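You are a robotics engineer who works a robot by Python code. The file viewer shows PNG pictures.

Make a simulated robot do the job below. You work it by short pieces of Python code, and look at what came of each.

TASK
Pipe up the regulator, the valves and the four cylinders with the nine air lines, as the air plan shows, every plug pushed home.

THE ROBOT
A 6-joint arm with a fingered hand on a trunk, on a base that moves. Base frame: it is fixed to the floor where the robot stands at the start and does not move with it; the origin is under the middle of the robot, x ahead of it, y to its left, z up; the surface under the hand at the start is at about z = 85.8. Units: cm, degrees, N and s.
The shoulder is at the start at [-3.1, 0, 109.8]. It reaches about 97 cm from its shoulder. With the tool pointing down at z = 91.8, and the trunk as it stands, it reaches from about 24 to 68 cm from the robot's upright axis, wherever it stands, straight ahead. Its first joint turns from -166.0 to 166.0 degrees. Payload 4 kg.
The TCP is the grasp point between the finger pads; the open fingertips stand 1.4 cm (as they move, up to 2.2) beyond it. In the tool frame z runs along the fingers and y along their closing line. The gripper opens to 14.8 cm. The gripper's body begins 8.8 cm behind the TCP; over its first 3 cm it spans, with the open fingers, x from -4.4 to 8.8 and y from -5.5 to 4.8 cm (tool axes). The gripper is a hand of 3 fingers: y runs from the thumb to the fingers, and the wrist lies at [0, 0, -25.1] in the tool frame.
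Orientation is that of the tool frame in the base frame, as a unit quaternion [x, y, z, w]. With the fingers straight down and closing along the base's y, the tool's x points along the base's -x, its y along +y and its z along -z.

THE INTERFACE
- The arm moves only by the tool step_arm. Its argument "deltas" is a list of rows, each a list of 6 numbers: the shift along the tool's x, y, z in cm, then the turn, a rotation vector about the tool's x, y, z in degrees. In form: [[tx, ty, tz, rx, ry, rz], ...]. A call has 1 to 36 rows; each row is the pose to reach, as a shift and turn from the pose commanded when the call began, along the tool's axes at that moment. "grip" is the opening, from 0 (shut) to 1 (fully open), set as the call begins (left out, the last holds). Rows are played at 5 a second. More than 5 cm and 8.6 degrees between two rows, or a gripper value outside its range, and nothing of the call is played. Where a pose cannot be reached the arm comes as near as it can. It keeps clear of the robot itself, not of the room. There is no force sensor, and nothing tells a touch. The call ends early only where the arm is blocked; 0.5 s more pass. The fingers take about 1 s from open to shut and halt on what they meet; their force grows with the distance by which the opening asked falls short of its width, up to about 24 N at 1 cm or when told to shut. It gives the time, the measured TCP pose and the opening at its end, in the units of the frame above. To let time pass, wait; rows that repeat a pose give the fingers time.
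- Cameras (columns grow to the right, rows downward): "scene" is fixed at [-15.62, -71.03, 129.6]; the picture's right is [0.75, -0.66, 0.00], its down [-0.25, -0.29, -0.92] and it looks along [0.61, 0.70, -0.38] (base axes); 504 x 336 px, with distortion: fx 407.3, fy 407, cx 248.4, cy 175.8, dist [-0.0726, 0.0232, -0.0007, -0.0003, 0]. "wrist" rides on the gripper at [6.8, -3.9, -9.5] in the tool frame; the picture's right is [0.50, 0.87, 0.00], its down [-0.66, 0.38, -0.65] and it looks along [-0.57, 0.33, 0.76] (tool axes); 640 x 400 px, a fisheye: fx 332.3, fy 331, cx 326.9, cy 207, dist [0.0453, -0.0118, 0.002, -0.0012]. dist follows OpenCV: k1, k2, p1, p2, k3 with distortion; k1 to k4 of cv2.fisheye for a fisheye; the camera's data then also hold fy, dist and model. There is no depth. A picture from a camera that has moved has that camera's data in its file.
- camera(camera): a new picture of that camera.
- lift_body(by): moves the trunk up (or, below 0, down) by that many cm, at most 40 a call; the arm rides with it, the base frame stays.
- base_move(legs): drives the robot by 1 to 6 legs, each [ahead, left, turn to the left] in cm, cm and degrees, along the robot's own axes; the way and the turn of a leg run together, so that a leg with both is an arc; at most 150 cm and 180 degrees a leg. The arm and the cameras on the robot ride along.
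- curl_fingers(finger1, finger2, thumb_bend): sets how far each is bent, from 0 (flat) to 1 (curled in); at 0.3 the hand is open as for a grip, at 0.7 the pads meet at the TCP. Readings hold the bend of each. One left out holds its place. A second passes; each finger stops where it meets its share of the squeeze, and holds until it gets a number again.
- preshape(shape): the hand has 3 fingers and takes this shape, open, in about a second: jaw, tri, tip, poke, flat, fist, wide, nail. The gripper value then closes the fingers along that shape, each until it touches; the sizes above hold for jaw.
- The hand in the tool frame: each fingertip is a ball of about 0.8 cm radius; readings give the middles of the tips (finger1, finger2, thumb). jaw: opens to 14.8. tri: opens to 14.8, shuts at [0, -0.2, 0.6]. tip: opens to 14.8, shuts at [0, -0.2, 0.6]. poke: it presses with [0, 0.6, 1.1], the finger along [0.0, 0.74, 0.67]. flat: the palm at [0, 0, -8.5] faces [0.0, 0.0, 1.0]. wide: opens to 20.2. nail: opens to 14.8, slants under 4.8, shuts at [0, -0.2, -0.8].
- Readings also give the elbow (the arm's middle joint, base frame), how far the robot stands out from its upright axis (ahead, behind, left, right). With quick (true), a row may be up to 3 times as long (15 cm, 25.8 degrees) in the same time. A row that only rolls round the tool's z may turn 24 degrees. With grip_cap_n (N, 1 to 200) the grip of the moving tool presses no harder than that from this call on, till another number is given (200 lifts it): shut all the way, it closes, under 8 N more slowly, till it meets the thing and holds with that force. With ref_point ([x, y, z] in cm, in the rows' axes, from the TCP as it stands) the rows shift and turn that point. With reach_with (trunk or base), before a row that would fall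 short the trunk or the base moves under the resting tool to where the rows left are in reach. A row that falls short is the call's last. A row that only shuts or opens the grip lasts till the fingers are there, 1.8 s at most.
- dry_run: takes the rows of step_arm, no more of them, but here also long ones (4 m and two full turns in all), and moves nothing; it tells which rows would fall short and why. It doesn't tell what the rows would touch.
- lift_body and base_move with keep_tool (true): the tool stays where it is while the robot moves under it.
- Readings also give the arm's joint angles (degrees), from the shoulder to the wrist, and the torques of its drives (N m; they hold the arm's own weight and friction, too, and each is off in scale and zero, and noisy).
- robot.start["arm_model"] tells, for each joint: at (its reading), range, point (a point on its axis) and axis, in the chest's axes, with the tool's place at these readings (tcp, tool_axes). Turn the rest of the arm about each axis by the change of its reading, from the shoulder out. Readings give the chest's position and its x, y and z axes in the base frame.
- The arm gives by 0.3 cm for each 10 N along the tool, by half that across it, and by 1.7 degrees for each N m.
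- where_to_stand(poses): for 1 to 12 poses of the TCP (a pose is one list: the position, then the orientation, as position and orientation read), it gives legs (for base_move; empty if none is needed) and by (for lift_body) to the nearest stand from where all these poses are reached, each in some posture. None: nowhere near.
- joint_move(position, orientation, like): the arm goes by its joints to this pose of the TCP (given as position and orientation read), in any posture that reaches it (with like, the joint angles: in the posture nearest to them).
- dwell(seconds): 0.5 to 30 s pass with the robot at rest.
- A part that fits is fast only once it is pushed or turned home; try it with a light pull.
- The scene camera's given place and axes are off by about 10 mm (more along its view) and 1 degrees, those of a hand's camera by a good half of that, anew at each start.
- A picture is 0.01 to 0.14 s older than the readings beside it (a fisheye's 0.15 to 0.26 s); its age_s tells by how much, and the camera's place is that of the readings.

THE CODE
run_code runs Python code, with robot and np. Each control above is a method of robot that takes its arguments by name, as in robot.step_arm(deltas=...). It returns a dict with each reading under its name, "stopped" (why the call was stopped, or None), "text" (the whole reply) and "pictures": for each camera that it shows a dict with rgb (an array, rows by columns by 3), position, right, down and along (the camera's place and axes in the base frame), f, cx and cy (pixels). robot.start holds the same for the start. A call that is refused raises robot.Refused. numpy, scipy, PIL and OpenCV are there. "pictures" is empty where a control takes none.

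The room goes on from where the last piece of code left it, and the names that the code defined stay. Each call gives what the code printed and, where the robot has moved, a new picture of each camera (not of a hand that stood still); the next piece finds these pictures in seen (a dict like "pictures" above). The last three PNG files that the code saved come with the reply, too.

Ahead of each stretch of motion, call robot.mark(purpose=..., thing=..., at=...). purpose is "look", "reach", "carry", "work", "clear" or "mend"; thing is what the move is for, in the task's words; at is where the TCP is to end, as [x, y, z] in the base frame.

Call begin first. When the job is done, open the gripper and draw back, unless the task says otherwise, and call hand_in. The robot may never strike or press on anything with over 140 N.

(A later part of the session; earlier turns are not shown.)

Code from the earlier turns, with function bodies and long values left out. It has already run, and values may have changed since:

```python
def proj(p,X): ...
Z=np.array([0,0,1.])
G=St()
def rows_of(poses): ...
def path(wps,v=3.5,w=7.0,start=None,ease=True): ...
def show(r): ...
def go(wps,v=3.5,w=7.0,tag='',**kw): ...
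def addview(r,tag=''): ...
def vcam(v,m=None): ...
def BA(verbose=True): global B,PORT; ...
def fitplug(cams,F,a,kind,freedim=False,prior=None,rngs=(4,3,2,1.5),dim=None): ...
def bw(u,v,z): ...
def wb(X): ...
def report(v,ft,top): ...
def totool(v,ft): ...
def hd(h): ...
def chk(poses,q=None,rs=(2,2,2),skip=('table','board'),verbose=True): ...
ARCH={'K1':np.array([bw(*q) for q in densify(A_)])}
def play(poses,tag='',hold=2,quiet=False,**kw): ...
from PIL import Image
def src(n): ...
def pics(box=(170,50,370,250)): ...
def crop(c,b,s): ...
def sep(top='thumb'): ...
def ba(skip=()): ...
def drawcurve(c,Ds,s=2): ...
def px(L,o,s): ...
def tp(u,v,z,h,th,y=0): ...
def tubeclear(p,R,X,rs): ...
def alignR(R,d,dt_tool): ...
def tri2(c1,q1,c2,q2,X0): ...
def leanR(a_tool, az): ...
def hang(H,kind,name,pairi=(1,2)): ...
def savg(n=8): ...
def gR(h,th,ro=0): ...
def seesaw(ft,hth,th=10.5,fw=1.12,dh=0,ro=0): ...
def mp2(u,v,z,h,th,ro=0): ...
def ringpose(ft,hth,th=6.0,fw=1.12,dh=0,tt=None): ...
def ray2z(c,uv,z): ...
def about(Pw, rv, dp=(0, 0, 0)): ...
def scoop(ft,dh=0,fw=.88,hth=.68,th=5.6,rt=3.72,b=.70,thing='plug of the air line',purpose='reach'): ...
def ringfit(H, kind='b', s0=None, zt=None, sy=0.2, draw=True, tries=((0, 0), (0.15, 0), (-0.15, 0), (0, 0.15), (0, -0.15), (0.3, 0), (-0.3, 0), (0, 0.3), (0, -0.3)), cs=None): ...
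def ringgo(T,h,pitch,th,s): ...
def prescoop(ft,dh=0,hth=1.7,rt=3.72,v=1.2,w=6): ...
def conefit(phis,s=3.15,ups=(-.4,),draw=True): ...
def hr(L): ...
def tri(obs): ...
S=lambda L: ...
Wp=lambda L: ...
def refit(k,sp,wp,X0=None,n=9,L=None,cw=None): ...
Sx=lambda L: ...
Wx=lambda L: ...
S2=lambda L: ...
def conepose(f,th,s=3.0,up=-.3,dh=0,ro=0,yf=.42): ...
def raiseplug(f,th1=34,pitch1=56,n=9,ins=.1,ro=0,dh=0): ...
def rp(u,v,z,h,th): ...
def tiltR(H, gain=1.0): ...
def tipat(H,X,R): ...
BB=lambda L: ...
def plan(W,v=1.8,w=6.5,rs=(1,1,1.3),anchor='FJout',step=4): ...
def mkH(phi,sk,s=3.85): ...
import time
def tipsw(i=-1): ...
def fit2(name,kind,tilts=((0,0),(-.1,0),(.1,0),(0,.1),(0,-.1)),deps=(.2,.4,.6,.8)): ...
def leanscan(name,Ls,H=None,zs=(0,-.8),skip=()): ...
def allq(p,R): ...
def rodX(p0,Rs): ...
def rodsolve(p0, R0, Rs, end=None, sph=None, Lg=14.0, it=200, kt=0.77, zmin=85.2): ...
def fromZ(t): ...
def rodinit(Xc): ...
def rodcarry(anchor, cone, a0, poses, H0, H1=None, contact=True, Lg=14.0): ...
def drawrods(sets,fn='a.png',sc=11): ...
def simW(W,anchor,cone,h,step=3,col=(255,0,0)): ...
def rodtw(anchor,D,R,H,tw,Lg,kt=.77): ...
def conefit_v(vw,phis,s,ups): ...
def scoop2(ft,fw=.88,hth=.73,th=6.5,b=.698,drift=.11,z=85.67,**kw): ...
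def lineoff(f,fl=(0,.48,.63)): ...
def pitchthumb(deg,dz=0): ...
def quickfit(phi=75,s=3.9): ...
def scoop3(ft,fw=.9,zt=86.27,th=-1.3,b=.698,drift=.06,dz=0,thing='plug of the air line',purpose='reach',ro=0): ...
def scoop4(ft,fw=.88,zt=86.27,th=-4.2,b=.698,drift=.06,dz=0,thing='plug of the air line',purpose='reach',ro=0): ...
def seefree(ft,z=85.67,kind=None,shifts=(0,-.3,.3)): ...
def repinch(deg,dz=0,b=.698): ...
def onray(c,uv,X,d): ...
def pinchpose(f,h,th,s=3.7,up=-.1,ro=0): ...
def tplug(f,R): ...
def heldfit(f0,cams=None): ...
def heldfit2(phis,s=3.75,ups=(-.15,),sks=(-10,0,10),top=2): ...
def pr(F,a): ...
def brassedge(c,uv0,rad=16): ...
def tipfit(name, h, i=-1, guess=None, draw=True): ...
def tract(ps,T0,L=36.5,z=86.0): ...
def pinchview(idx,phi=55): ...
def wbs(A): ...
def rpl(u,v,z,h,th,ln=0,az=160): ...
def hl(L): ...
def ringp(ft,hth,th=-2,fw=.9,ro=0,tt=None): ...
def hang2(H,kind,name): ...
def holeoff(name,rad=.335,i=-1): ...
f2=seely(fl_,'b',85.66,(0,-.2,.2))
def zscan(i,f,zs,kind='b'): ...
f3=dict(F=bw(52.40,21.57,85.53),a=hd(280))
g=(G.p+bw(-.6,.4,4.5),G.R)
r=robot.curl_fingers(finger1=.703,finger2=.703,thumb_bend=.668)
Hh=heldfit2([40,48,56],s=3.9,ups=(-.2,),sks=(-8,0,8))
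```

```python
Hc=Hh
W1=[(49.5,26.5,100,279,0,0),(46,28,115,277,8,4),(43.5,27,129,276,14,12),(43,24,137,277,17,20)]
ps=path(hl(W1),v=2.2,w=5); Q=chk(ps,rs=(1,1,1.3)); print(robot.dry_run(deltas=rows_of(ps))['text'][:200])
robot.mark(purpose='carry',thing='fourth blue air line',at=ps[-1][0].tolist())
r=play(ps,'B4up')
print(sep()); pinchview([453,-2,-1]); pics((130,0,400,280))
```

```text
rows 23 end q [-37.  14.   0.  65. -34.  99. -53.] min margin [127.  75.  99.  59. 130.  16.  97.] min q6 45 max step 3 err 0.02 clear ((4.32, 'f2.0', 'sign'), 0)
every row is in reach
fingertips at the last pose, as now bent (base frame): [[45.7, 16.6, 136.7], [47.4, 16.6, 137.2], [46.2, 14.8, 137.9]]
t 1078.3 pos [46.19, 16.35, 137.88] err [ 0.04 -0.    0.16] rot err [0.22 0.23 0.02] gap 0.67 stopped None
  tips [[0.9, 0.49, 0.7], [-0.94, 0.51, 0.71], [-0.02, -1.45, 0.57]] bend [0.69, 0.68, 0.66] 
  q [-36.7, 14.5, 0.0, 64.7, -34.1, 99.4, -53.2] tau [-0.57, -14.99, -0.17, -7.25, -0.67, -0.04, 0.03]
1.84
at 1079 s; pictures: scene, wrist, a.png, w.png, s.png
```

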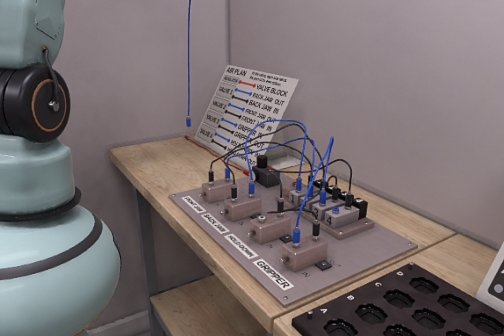

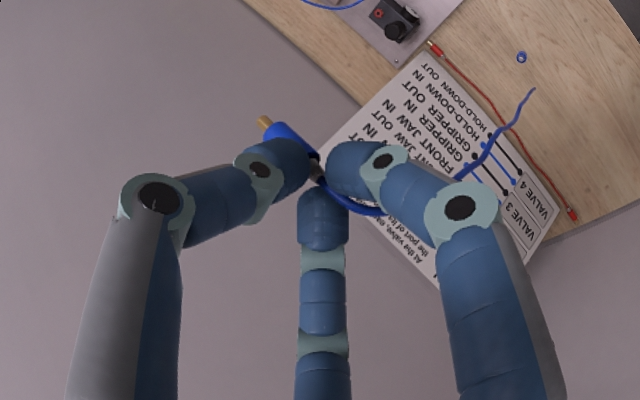

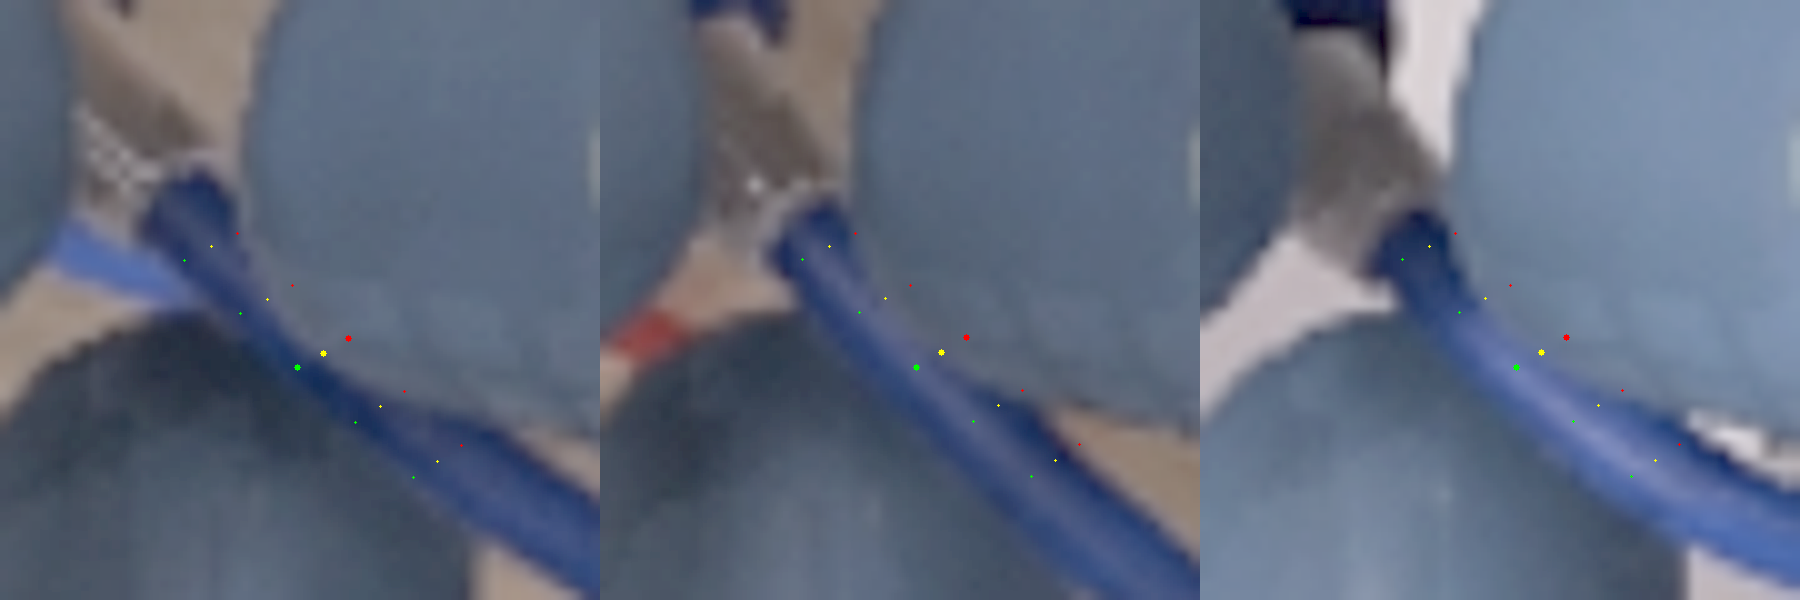

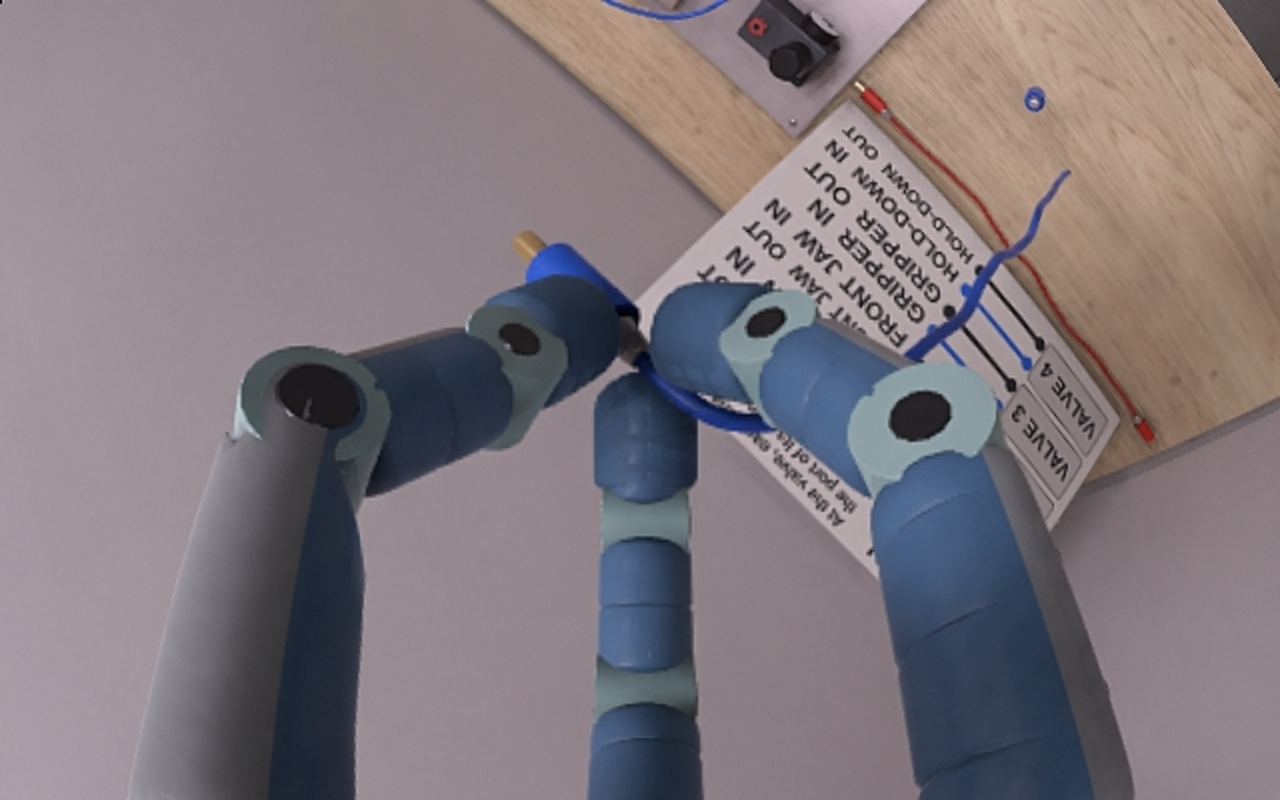

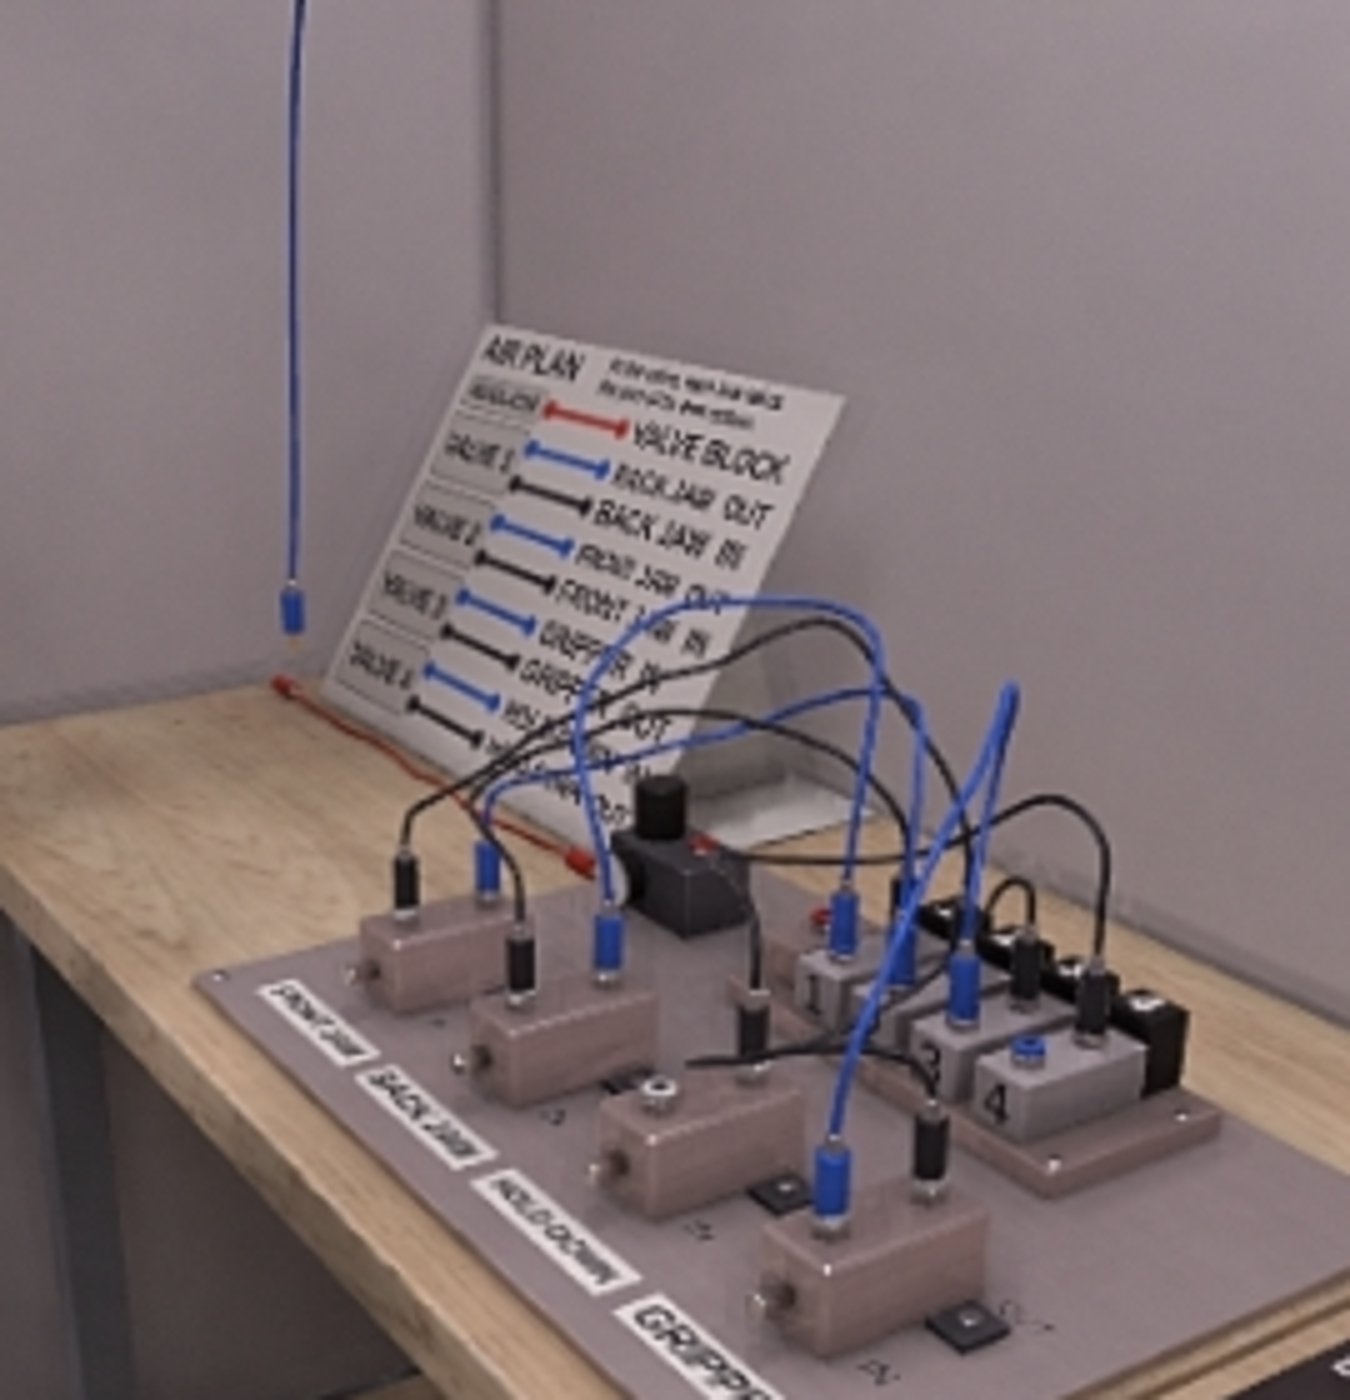

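```python
def spath(wps,v=2.5,w=5,ramp=6):
    d=path(wps,v=v/12,w=w/12,ease=False); d=[(G.p,G.R)]+d; n=len(d)-1; Lr=n/12
    m=int(np.ceil(Lr+ramp)); wt=np.minimum(1,np.minimum((np.arange(m)+.5)/ramp,(m-np.arange(m)-.5)/ramp)); s=np.cumsum(wt)/wt.sum()*n
    return [d[int(round(x))] for x in s]
W2=[(42.5,19,145,278,19,27),(42.5,8,149.5,280,20,31),(42.5,-12,149.5,280,22,30),(43.5,-27,149,282,24,27),(48,-31,144,283,25,19),(51.5,-31,134,284,25,6)]
ps=spath(hl(W2),v=2.8); Q=chk(ps,rs=(1,1,1.3)); print(len(ps)); print(robot.dry_run(deltas=rows_of(ps[:36]))['text'][:200])
```

```text
rows 33 end q [  34.   18.    0.   63.  -17.   74. -125.] min margin [126.  73.  99.  59. 118.  11.  46.] min q6 67 max step 6 err 0.02 clear ((21.18, 'f2.0', 'wall'), 32)
33
every row is in reach
fingertips at the last pose, as now bent (base frame): [[44.8, -39.1, 133.9], [46.5, -39.0, 134.0], [45.7, -40.8, 135.1]]
at 1083 s; pictures: scene, wrist
```

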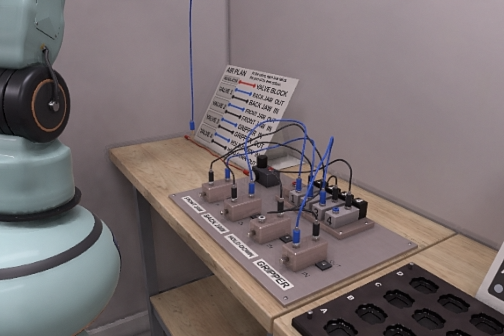

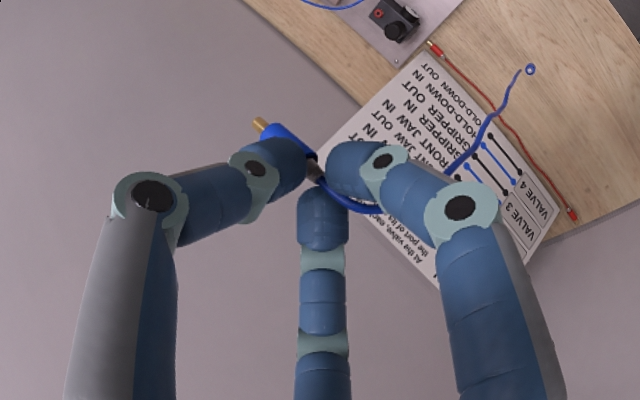

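```python
robot.mark(purpose='carry',thing='fourth blue air line',at=ps[-1][0].tolist())
r=play(ps,'B4over')
print(sep()); pinchview([453,-2,-1]); pics((200,20,470,300))
```

```text
t 1089.8 pos [45.74, -39.15, 134.85] err [0.15 0.13 0.09] rot err [-0.01 -0.05 -0.13] gap 0.72 stopped None
  tips [[0.9, 0.49, 0.7], [-0.94, 0.51, 0.71], [0.05, -1.54, 0.63]] bend [0.69, 0.68, 0.66] 
  q [34.1, 18.1, 0.0, 63.2, -17.3, 74.0, -125.1] tau [0.79, -17.24, -0.1, -7.86, -0.43, -0.42, 0.05]
1.84
at 1090 s; pictures: scene, wrist, a.png, w.png, s.png
```

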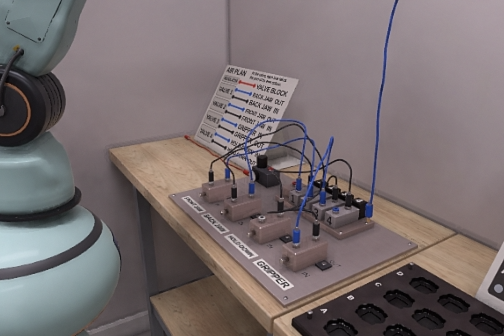

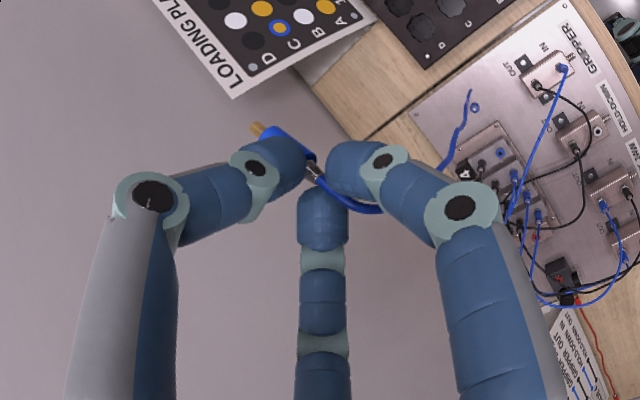

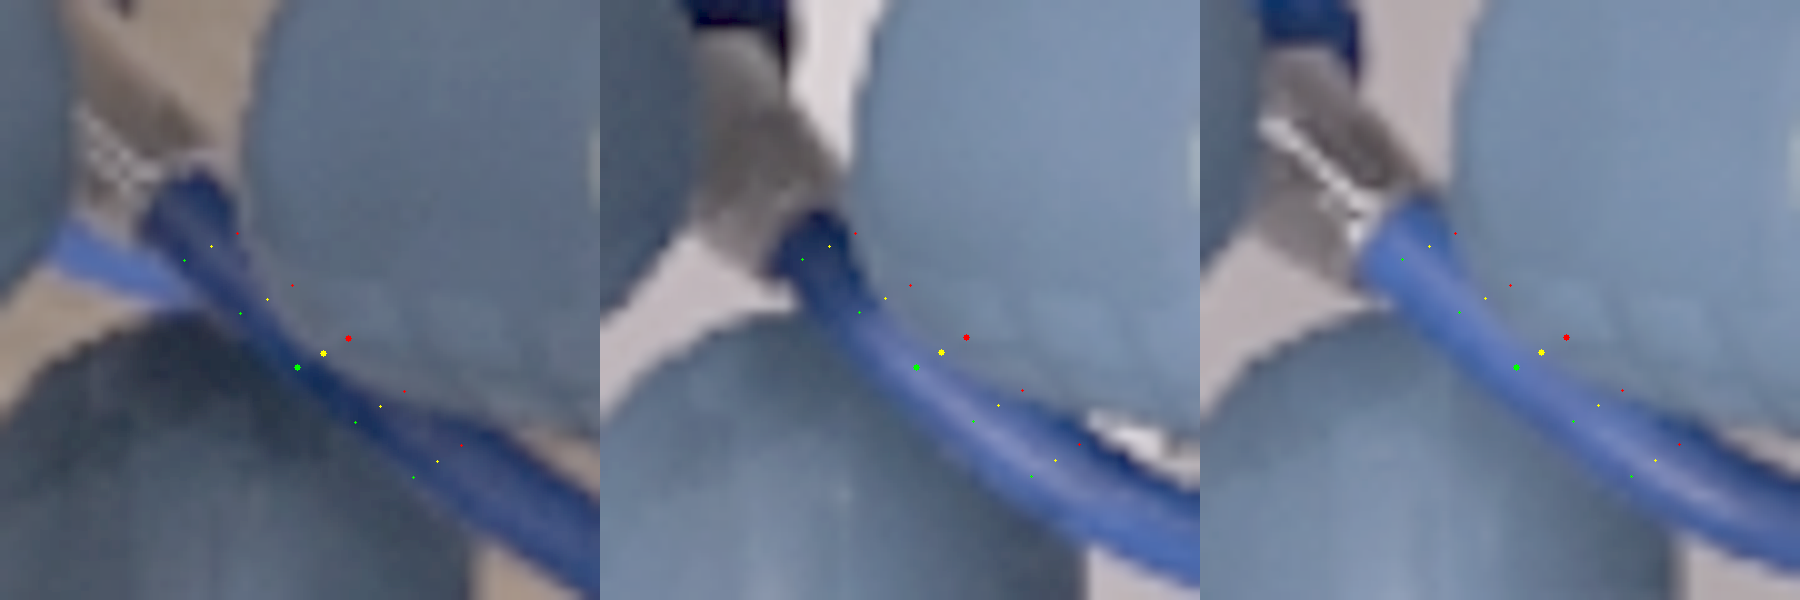

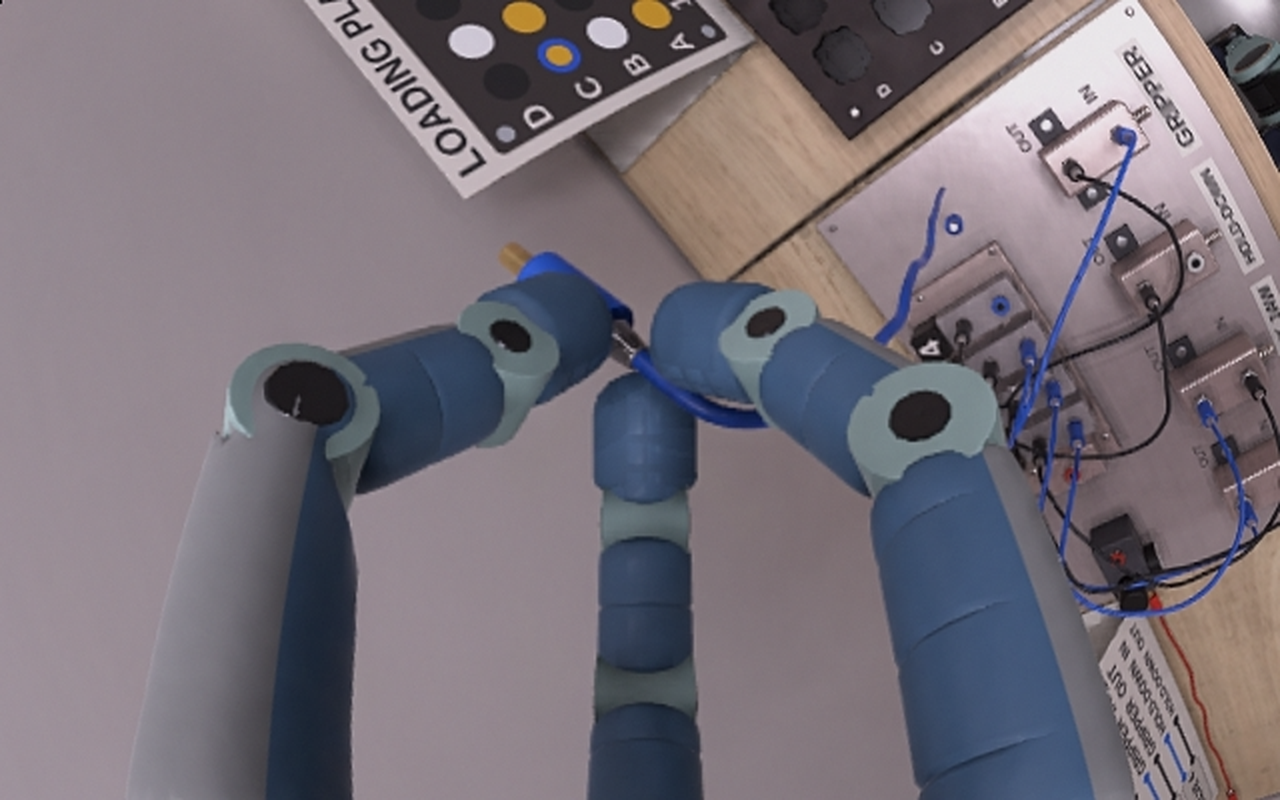

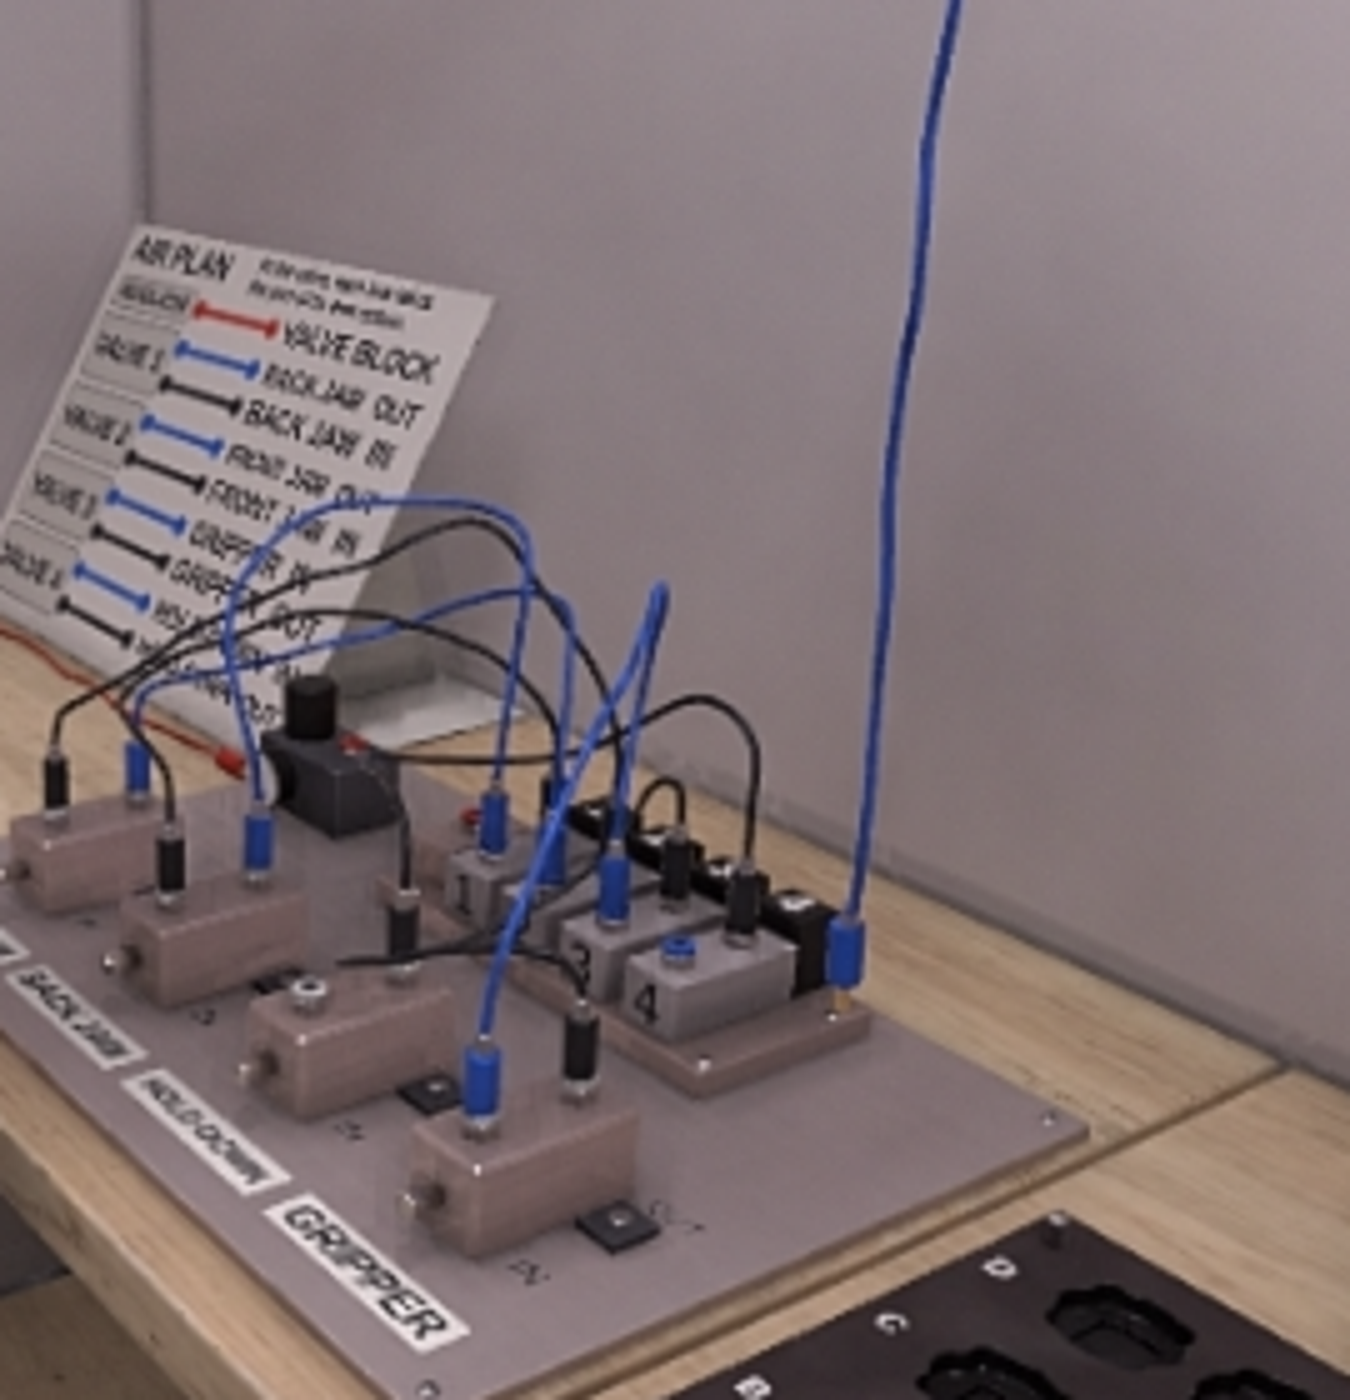

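```python
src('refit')
vw=addview(G.r,'B4hang'); ba()
cs=savg(8); cw=vcam(vw)
Image.fromarray(crop(cw,(460,40,640,260),5)).save('a.png'); Image.fromarray(crop(cs,(250,120,370,250),8)).save('b.png')
```

```text
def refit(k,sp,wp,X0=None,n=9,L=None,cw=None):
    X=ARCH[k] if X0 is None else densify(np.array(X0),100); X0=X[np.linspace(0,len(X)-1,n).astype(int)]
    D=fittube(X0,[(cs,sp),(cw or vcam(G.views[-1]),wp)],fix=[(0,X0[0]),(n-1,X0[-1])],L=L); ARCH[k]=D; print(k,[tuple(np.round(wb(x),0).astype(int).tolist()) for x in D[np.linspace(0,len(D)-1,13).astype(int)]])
at 1098 s; pictures: a.png, b.png
```

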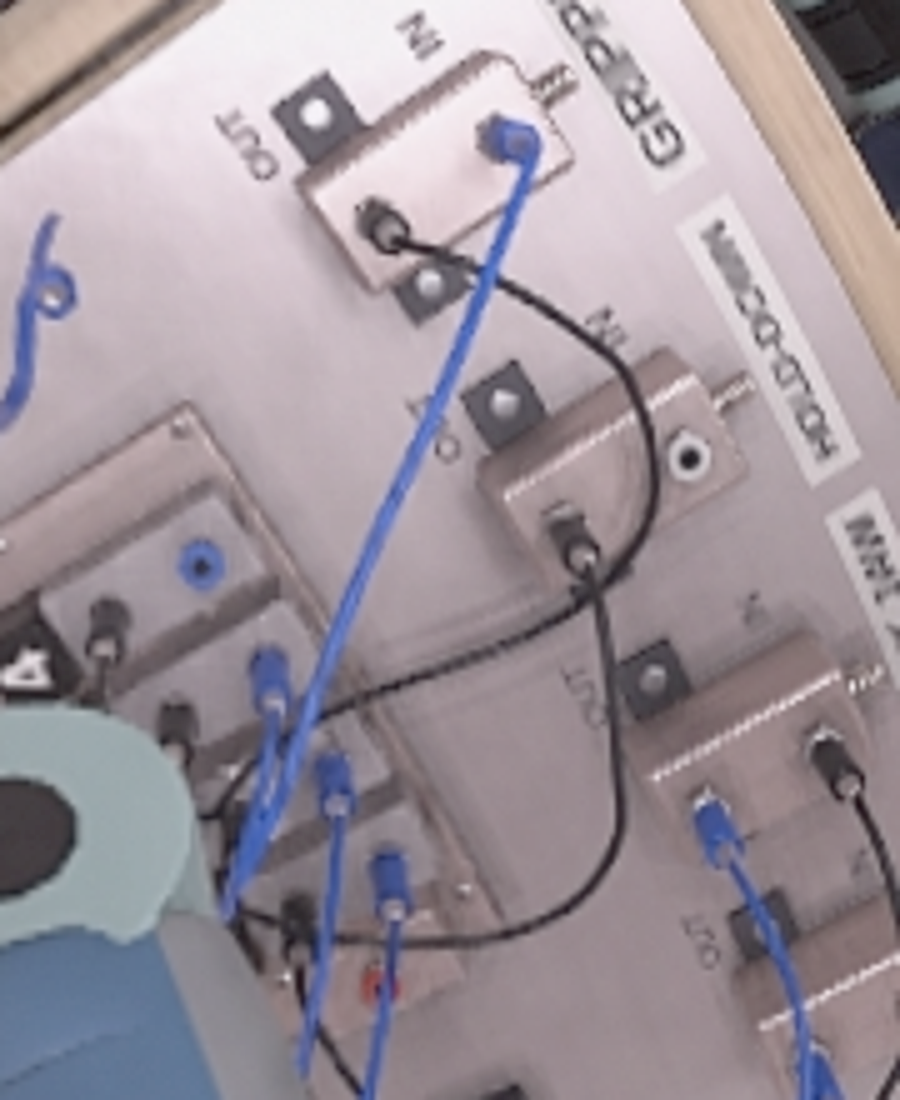

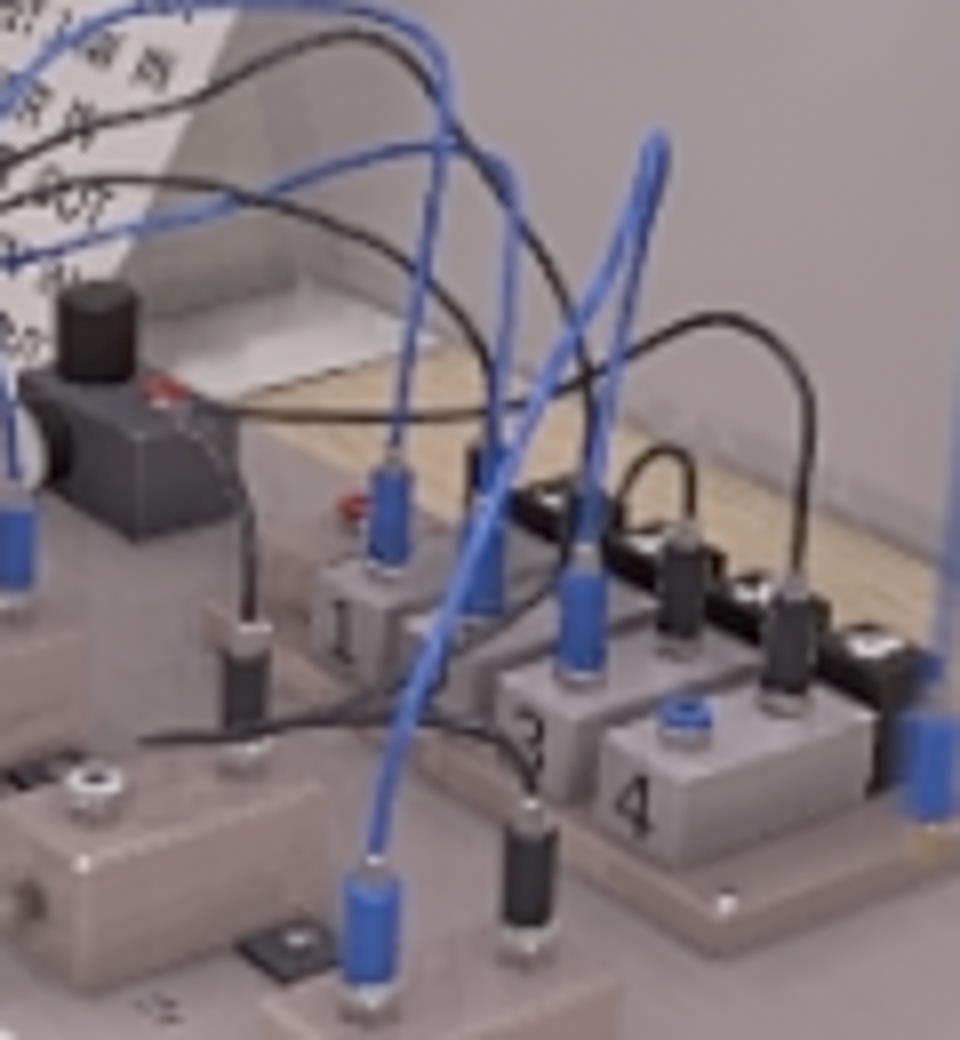

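```python
sp=px([(377,850),(395,750),(440,630),(490,505),(540,400),(590,305),(630,210),(657,140),(660,180),(635,260),(615,380),(597,480),(587,545)],[250,120],8)
wp=px([(535,160),(490,275),(440,405),(390,510),(340,630),(290,760),(255,850),(232,910),(250,830),(268,760),(274,700)],[460,40],5)
X0=[PORT['GRin']+Z*3.2]+[bw(*x) for x in [(39.5,-21.8,99),(43,-19.5,103),(48,-16,105.5),(53,-12.8,106),(55.5,-11.2,103.5),(54.5,-11.8,99)]]+[PORT['v3b']+Z*3.2]
refit('B3',sp,wp,X0=X0,L=39,cw=cw)
sp=px([(533,795),(500,745),(420,720),(340,718),(240,735),(145,742),(260,735),(350,705),(450,660),(540,595),(620,500),(660,452),(692,480),(688,520)],[250,120],8)
wp=px([(395,238),(470,270),(550,315),(620,370),(652,440),(650,510),(600,590),(520,640),(420,680),(330,715),(250,770),(215,810)],[460,40],5)
refit('K3',sp,wp,L=39,cw=cw)
sp=px([(797,580),(808,480),(805,390),(765,335),(715,317),(650,345),(580,385),(480,412),(380,418),(280,415),(200,405),(190,415),(230,470),(250,540),(248,625)],[250,120],8)
wp=px([(588,560),(605,640),(620,760),(615,850),(570,905),(480,940),(380,940),(290,935),(240,910)],[460,40],5)
refit('K4',sp,wp,L=39,cw=cw)
Image.fromarray(drawcurve(cs,[ARCH[k] for k in ARCH],4)[400:1050,750:1550]).save('a.png')
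Image.fromarray(drawcurve(cw,[ARCH[k] for k in ARCH],4)[150:1300,1850:]).save('b.png')
Hh=heldfit2([42,50],s=3.9,ups=(-.2,),sks=(-10,0)); Image.fromarray(drawcurve(cs,[ARCH[k] for k in ARCH],4)[400:1050,750:1550]).save('a.png')
print('v4b'); leanscan('v4b',[210,225,240,255,270,285,300],H=mkH(45,-5))
print('HDin'); leanscan('HDin',[150,165,180,195,210,225,240,255,270],H=mkH(45,-5))
```

```text
rms 0.45 length 39.0
B3 [(38, -23, 94), (38, -23, 97), (40, -23, 100), (42, -22, 102), (45, -20, 104), (47, -19, 105), (50, -17, 106), (52, -15, 107), (54, -13, 106), (56, -12, 103), (55, -11, 100), (54, -12, 97), (53, -13, 94)]
rms 0.78 length 40.4
K3 [(43, -23, 94), (41, -20, 95), (39, -18, 94), (39, -15, 93), (39, -12, 91), (42, -10, 91), (45, -9, 90), (48, -9, 90), (51, -10, 90), (54, -11, 92), (55, -12, 96), (56, -12, 98), (57, -13, 94)]
rms 0.60 length 39.3
K4 [(57, -17, 94), (57, -17, 98), (58, -15, 99), (58, -12, 99), (58, -9, 98), (56, -7, 96), (55, -5, 95), (52, -3, 95), (49, -3, 96), (46, -4, 97), (45, -7, 97), (44, -10, 97), (43, -12, 94)]
phi 43.4 skew -12.3 | along -4.02 up -0.02 side 0.05 n [32] rms 0.49
phi 43.4 skew -12.3 | along -4.01 up -0.02 side 0.05 n [32] rms 0.50
v4b
210 [  44.   37.    0.  113.   88.   42. -134.] [(1.97, 'f1.2', 'P_v3b'), (2.17, 'f2.2', 'P_v4k')] [(-2.4, 'body', 'B3'), (1.6, 'f2.2', 'K4'), (2.9, 'th.0', 'K3')]
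225 [  46.   41.    0.  104.   70.   52. -129.] [(1.85, 'f2.2', 'P_v4k'), (2.28, 'f1.2', 'P_v3b')] [(-1.7, 'palm', 'B3'), (1.1, 'f2.1', 'K4'), (2.1, 'cam', 'K3')]
240 [  46.   46.    0.   92.   57.   62. -128.] [(1.47, 'f2.2', 'P_v4k'), (2.47, 'th.2', 'V4')] [(-1.9, 'cam', 'B3'), (0.3, 'f2.1', 'K4'), (2.2, 'cam', 'K3')]
255 [  45.   51.    0.   80.   47.   73. -129.] [(1.13, 'f2.2', 'P_v4k'), (2.53, 'th.2', 'V4')] [(-1.1, 'f1.0', 'B3'), (-0.3, 'f2.1', 'K4'), (3.4, 'cam', 'K3')]
270 [  43.   58.    0.   66.   39.   85. -132.] [(0.91, 'f2.2', 'P_v4k'), (2.55, 'th.2', 'V4')] [(-0.9, 'f2.1', 'K4'), (-0.5, 'f1.1', 'B3'), (3.6, 'f2.2', 'K3')]
285 [  40.   65.    0.   51.   32.   97. -136.] [(0.88, 'f2.2', 'P_v4k'), (2.56, 'th.2', 'V4')] [(-1.0, 'f2.1', 'K4'), (0.4, 'f1.1', 'B3'), (2.9, 'f2.1', 'K3')]
300 [  37.   74.    0.   31.   26.  110. -141.] [(0.96, 'f2.2', 'P_v4k'), (2.53, 'th.2', 'V4')] [(-1.2, 'f2.1', 'K4'), (1.2, 'f1.1', 'B3'), (2.2, 'f2.1', 'K3')]
HDin
150 [  15.   22.    0.  155. -157.   46. -171.] [(2.46, 'th.2', 'HD'), (2.97, 'f1.2', 'P_HDout')] [(2.0, 'f2.2', 'K3'), (3.1, 'f1.1', 'K4'), (3.8, 'cam', 'K1')]
165 [  27.   22.    0.  157.  176.   49. -171.] [(2.52, 'th.2', 'HD'), (3.24, 'f1.2', 'P_HDout')] [(1.8, 'f2.2', 'K3'), (3.4, 'f1.2', 'K4'), (6.8, 'cam', 'K1')]
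180 [  39.   23.    0.  155.  149.   48. -171.] [(2.55, 'th.2', 'HD'), (3.47, 'f1.2', 'P_HDout')] [(1.7, 'f2.2', 'K3'), (3.7, 'f1.2', 'K4'), (6.7, 'f2.0', 'B3')]
195 [  47.   24.    0.  149.  123.   46. -167.] [(2.55, 'th.2', 'HD'), (3.35, 'f2.2', 'P_HDout')] [(1.6, 'f2.2', 'K3'), (3.6, 'f2.2', 'K4'), (5.9, 'f2.0', 'B3')]
210 [  52.   27.    0.  142.   99.   46. -160.] [(2.53, 'th.2', 'HD'), (3.12, 'f2.2', 'P_HDout')] [(1.6, 'f2.2', 'K3'), (3.3, 'f2.2', 'K4'), (5.3, 'f2.0', 'B3')]
225 [  53.   30.    0.  133.   79.   50. -154.] [(2.47, 'th.2', 'HD'), (2.72, 'f2.2', 'P_HDout')] [(1.5, 'th.2', 'K3'), (3.0, 'f2.2', 'K4'), (4.6, 'f2.0', 'B3')]
240 [  53.   33.    0.  124.   63.   55. -150.] [(2.25, 'f2.2', 'P_HDout'), (2.41, 'th.2', 'HD')] [(1.2, 'th.2', 'K3'), (2.5, 'f2.1', 'K4'), (3.2, 'palm', 'B3')]
255 [  50.   36.    0.  115.   50.   62. -148.] [(1.79, 'f2.1', 'P_HDout'), (2.47, 'th.2', 'HD')] [(0.8, 'th.2', 'K3'), (1.9, 'f2.1', 'K4'), (1.9, 'palm', 'B3')]
270 [  47.   40.    0.  107.   40.   69. -149.] [(1.5, 'f2.1', 'P_HDout'), (2.35, 'th.0', 'P_GRin')] [(-0.0, 'palm', 'B3'), (-0.0, 'th.1', 'K3'), (1.4, 'f2.1', 'K4')]
at 1098 s; pictures: b.png, a.png
```

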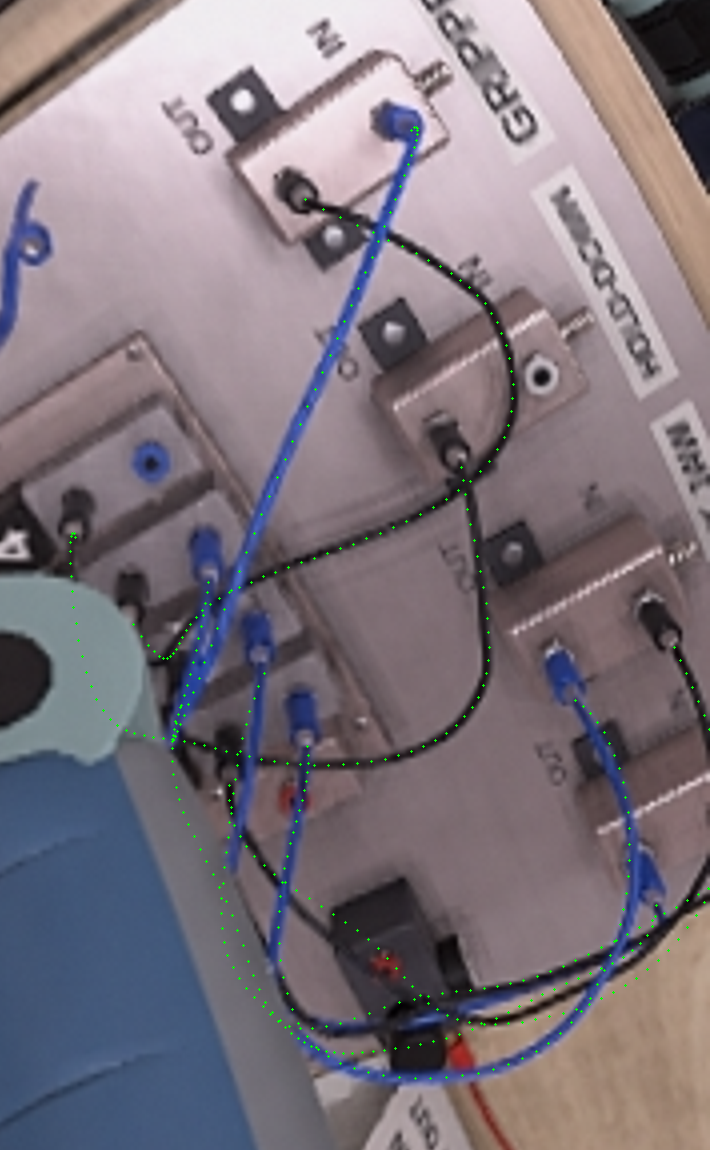

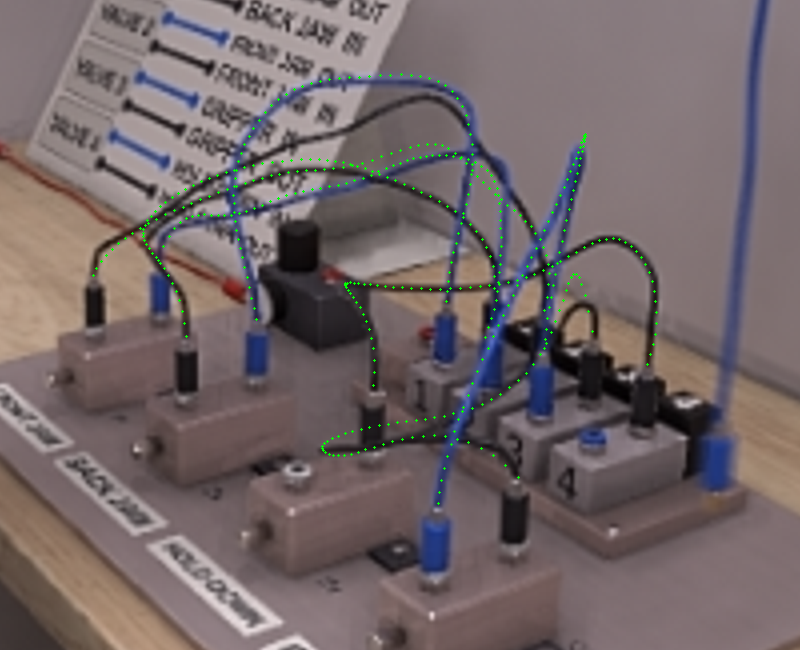

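```python
Hc=Hh
W=[(52,-31,129.5,284,23,4),(54,-30.5,127,282,20,5),(58,-30,123,274,8,12),(61,-29,117,263,-6,15),(61.5,-28,111,256,-18,13)]
ps=path(hl(W),v=1.8,w=5); Q=chk(ps,rs=(1,1,1.3)); print(robot.dry_run(deltas=rows_of(ps))['text'][:100])
robot.mark(purpose='carry',thing='fourth blue air line (tail onto the board)',at=ps[-1][0].tolist())
r=play(ps,'B4lay')
print(sep()); pinchview([453,-2,-1]); pics((230,70,480,300))
```

```text
rows 16 end q [  42.   45.    0.   55.   24.   72. -117.] min margin [122.  73.  99.  51. 140.  42.  47.] min q6 72 max step 4 err 0.02 clear ((11.05, 'f2.0', 'wall'), 14)
every row is in reach
fingertips at the last pose, as now bent (base frame): [[55.2, -37.3, 110.7], 
t 1105.5 pos [55.62, -38.33, 111.48] err [-0.03  0.05  0.06] rot err [-0.06  0.17 -0.18] gap 0.68 stopped None
  tips [[0.9, 0.49, 0.7], [-0.94, 0.51, 0.71], [0.05, -1.54, 0.63]] bend [0.69, 0.69, 0.66] 
  q [42.2, 44.6, 0.0, 55.1, 23.8, 71.9, -116.8] tau [0.98, -24.39, -0.03, -8.03, 0.25, -0.09, 0.03]
1.84
at 1106 s; pictures: scene, wrist, a.png, w.png, s.png
```

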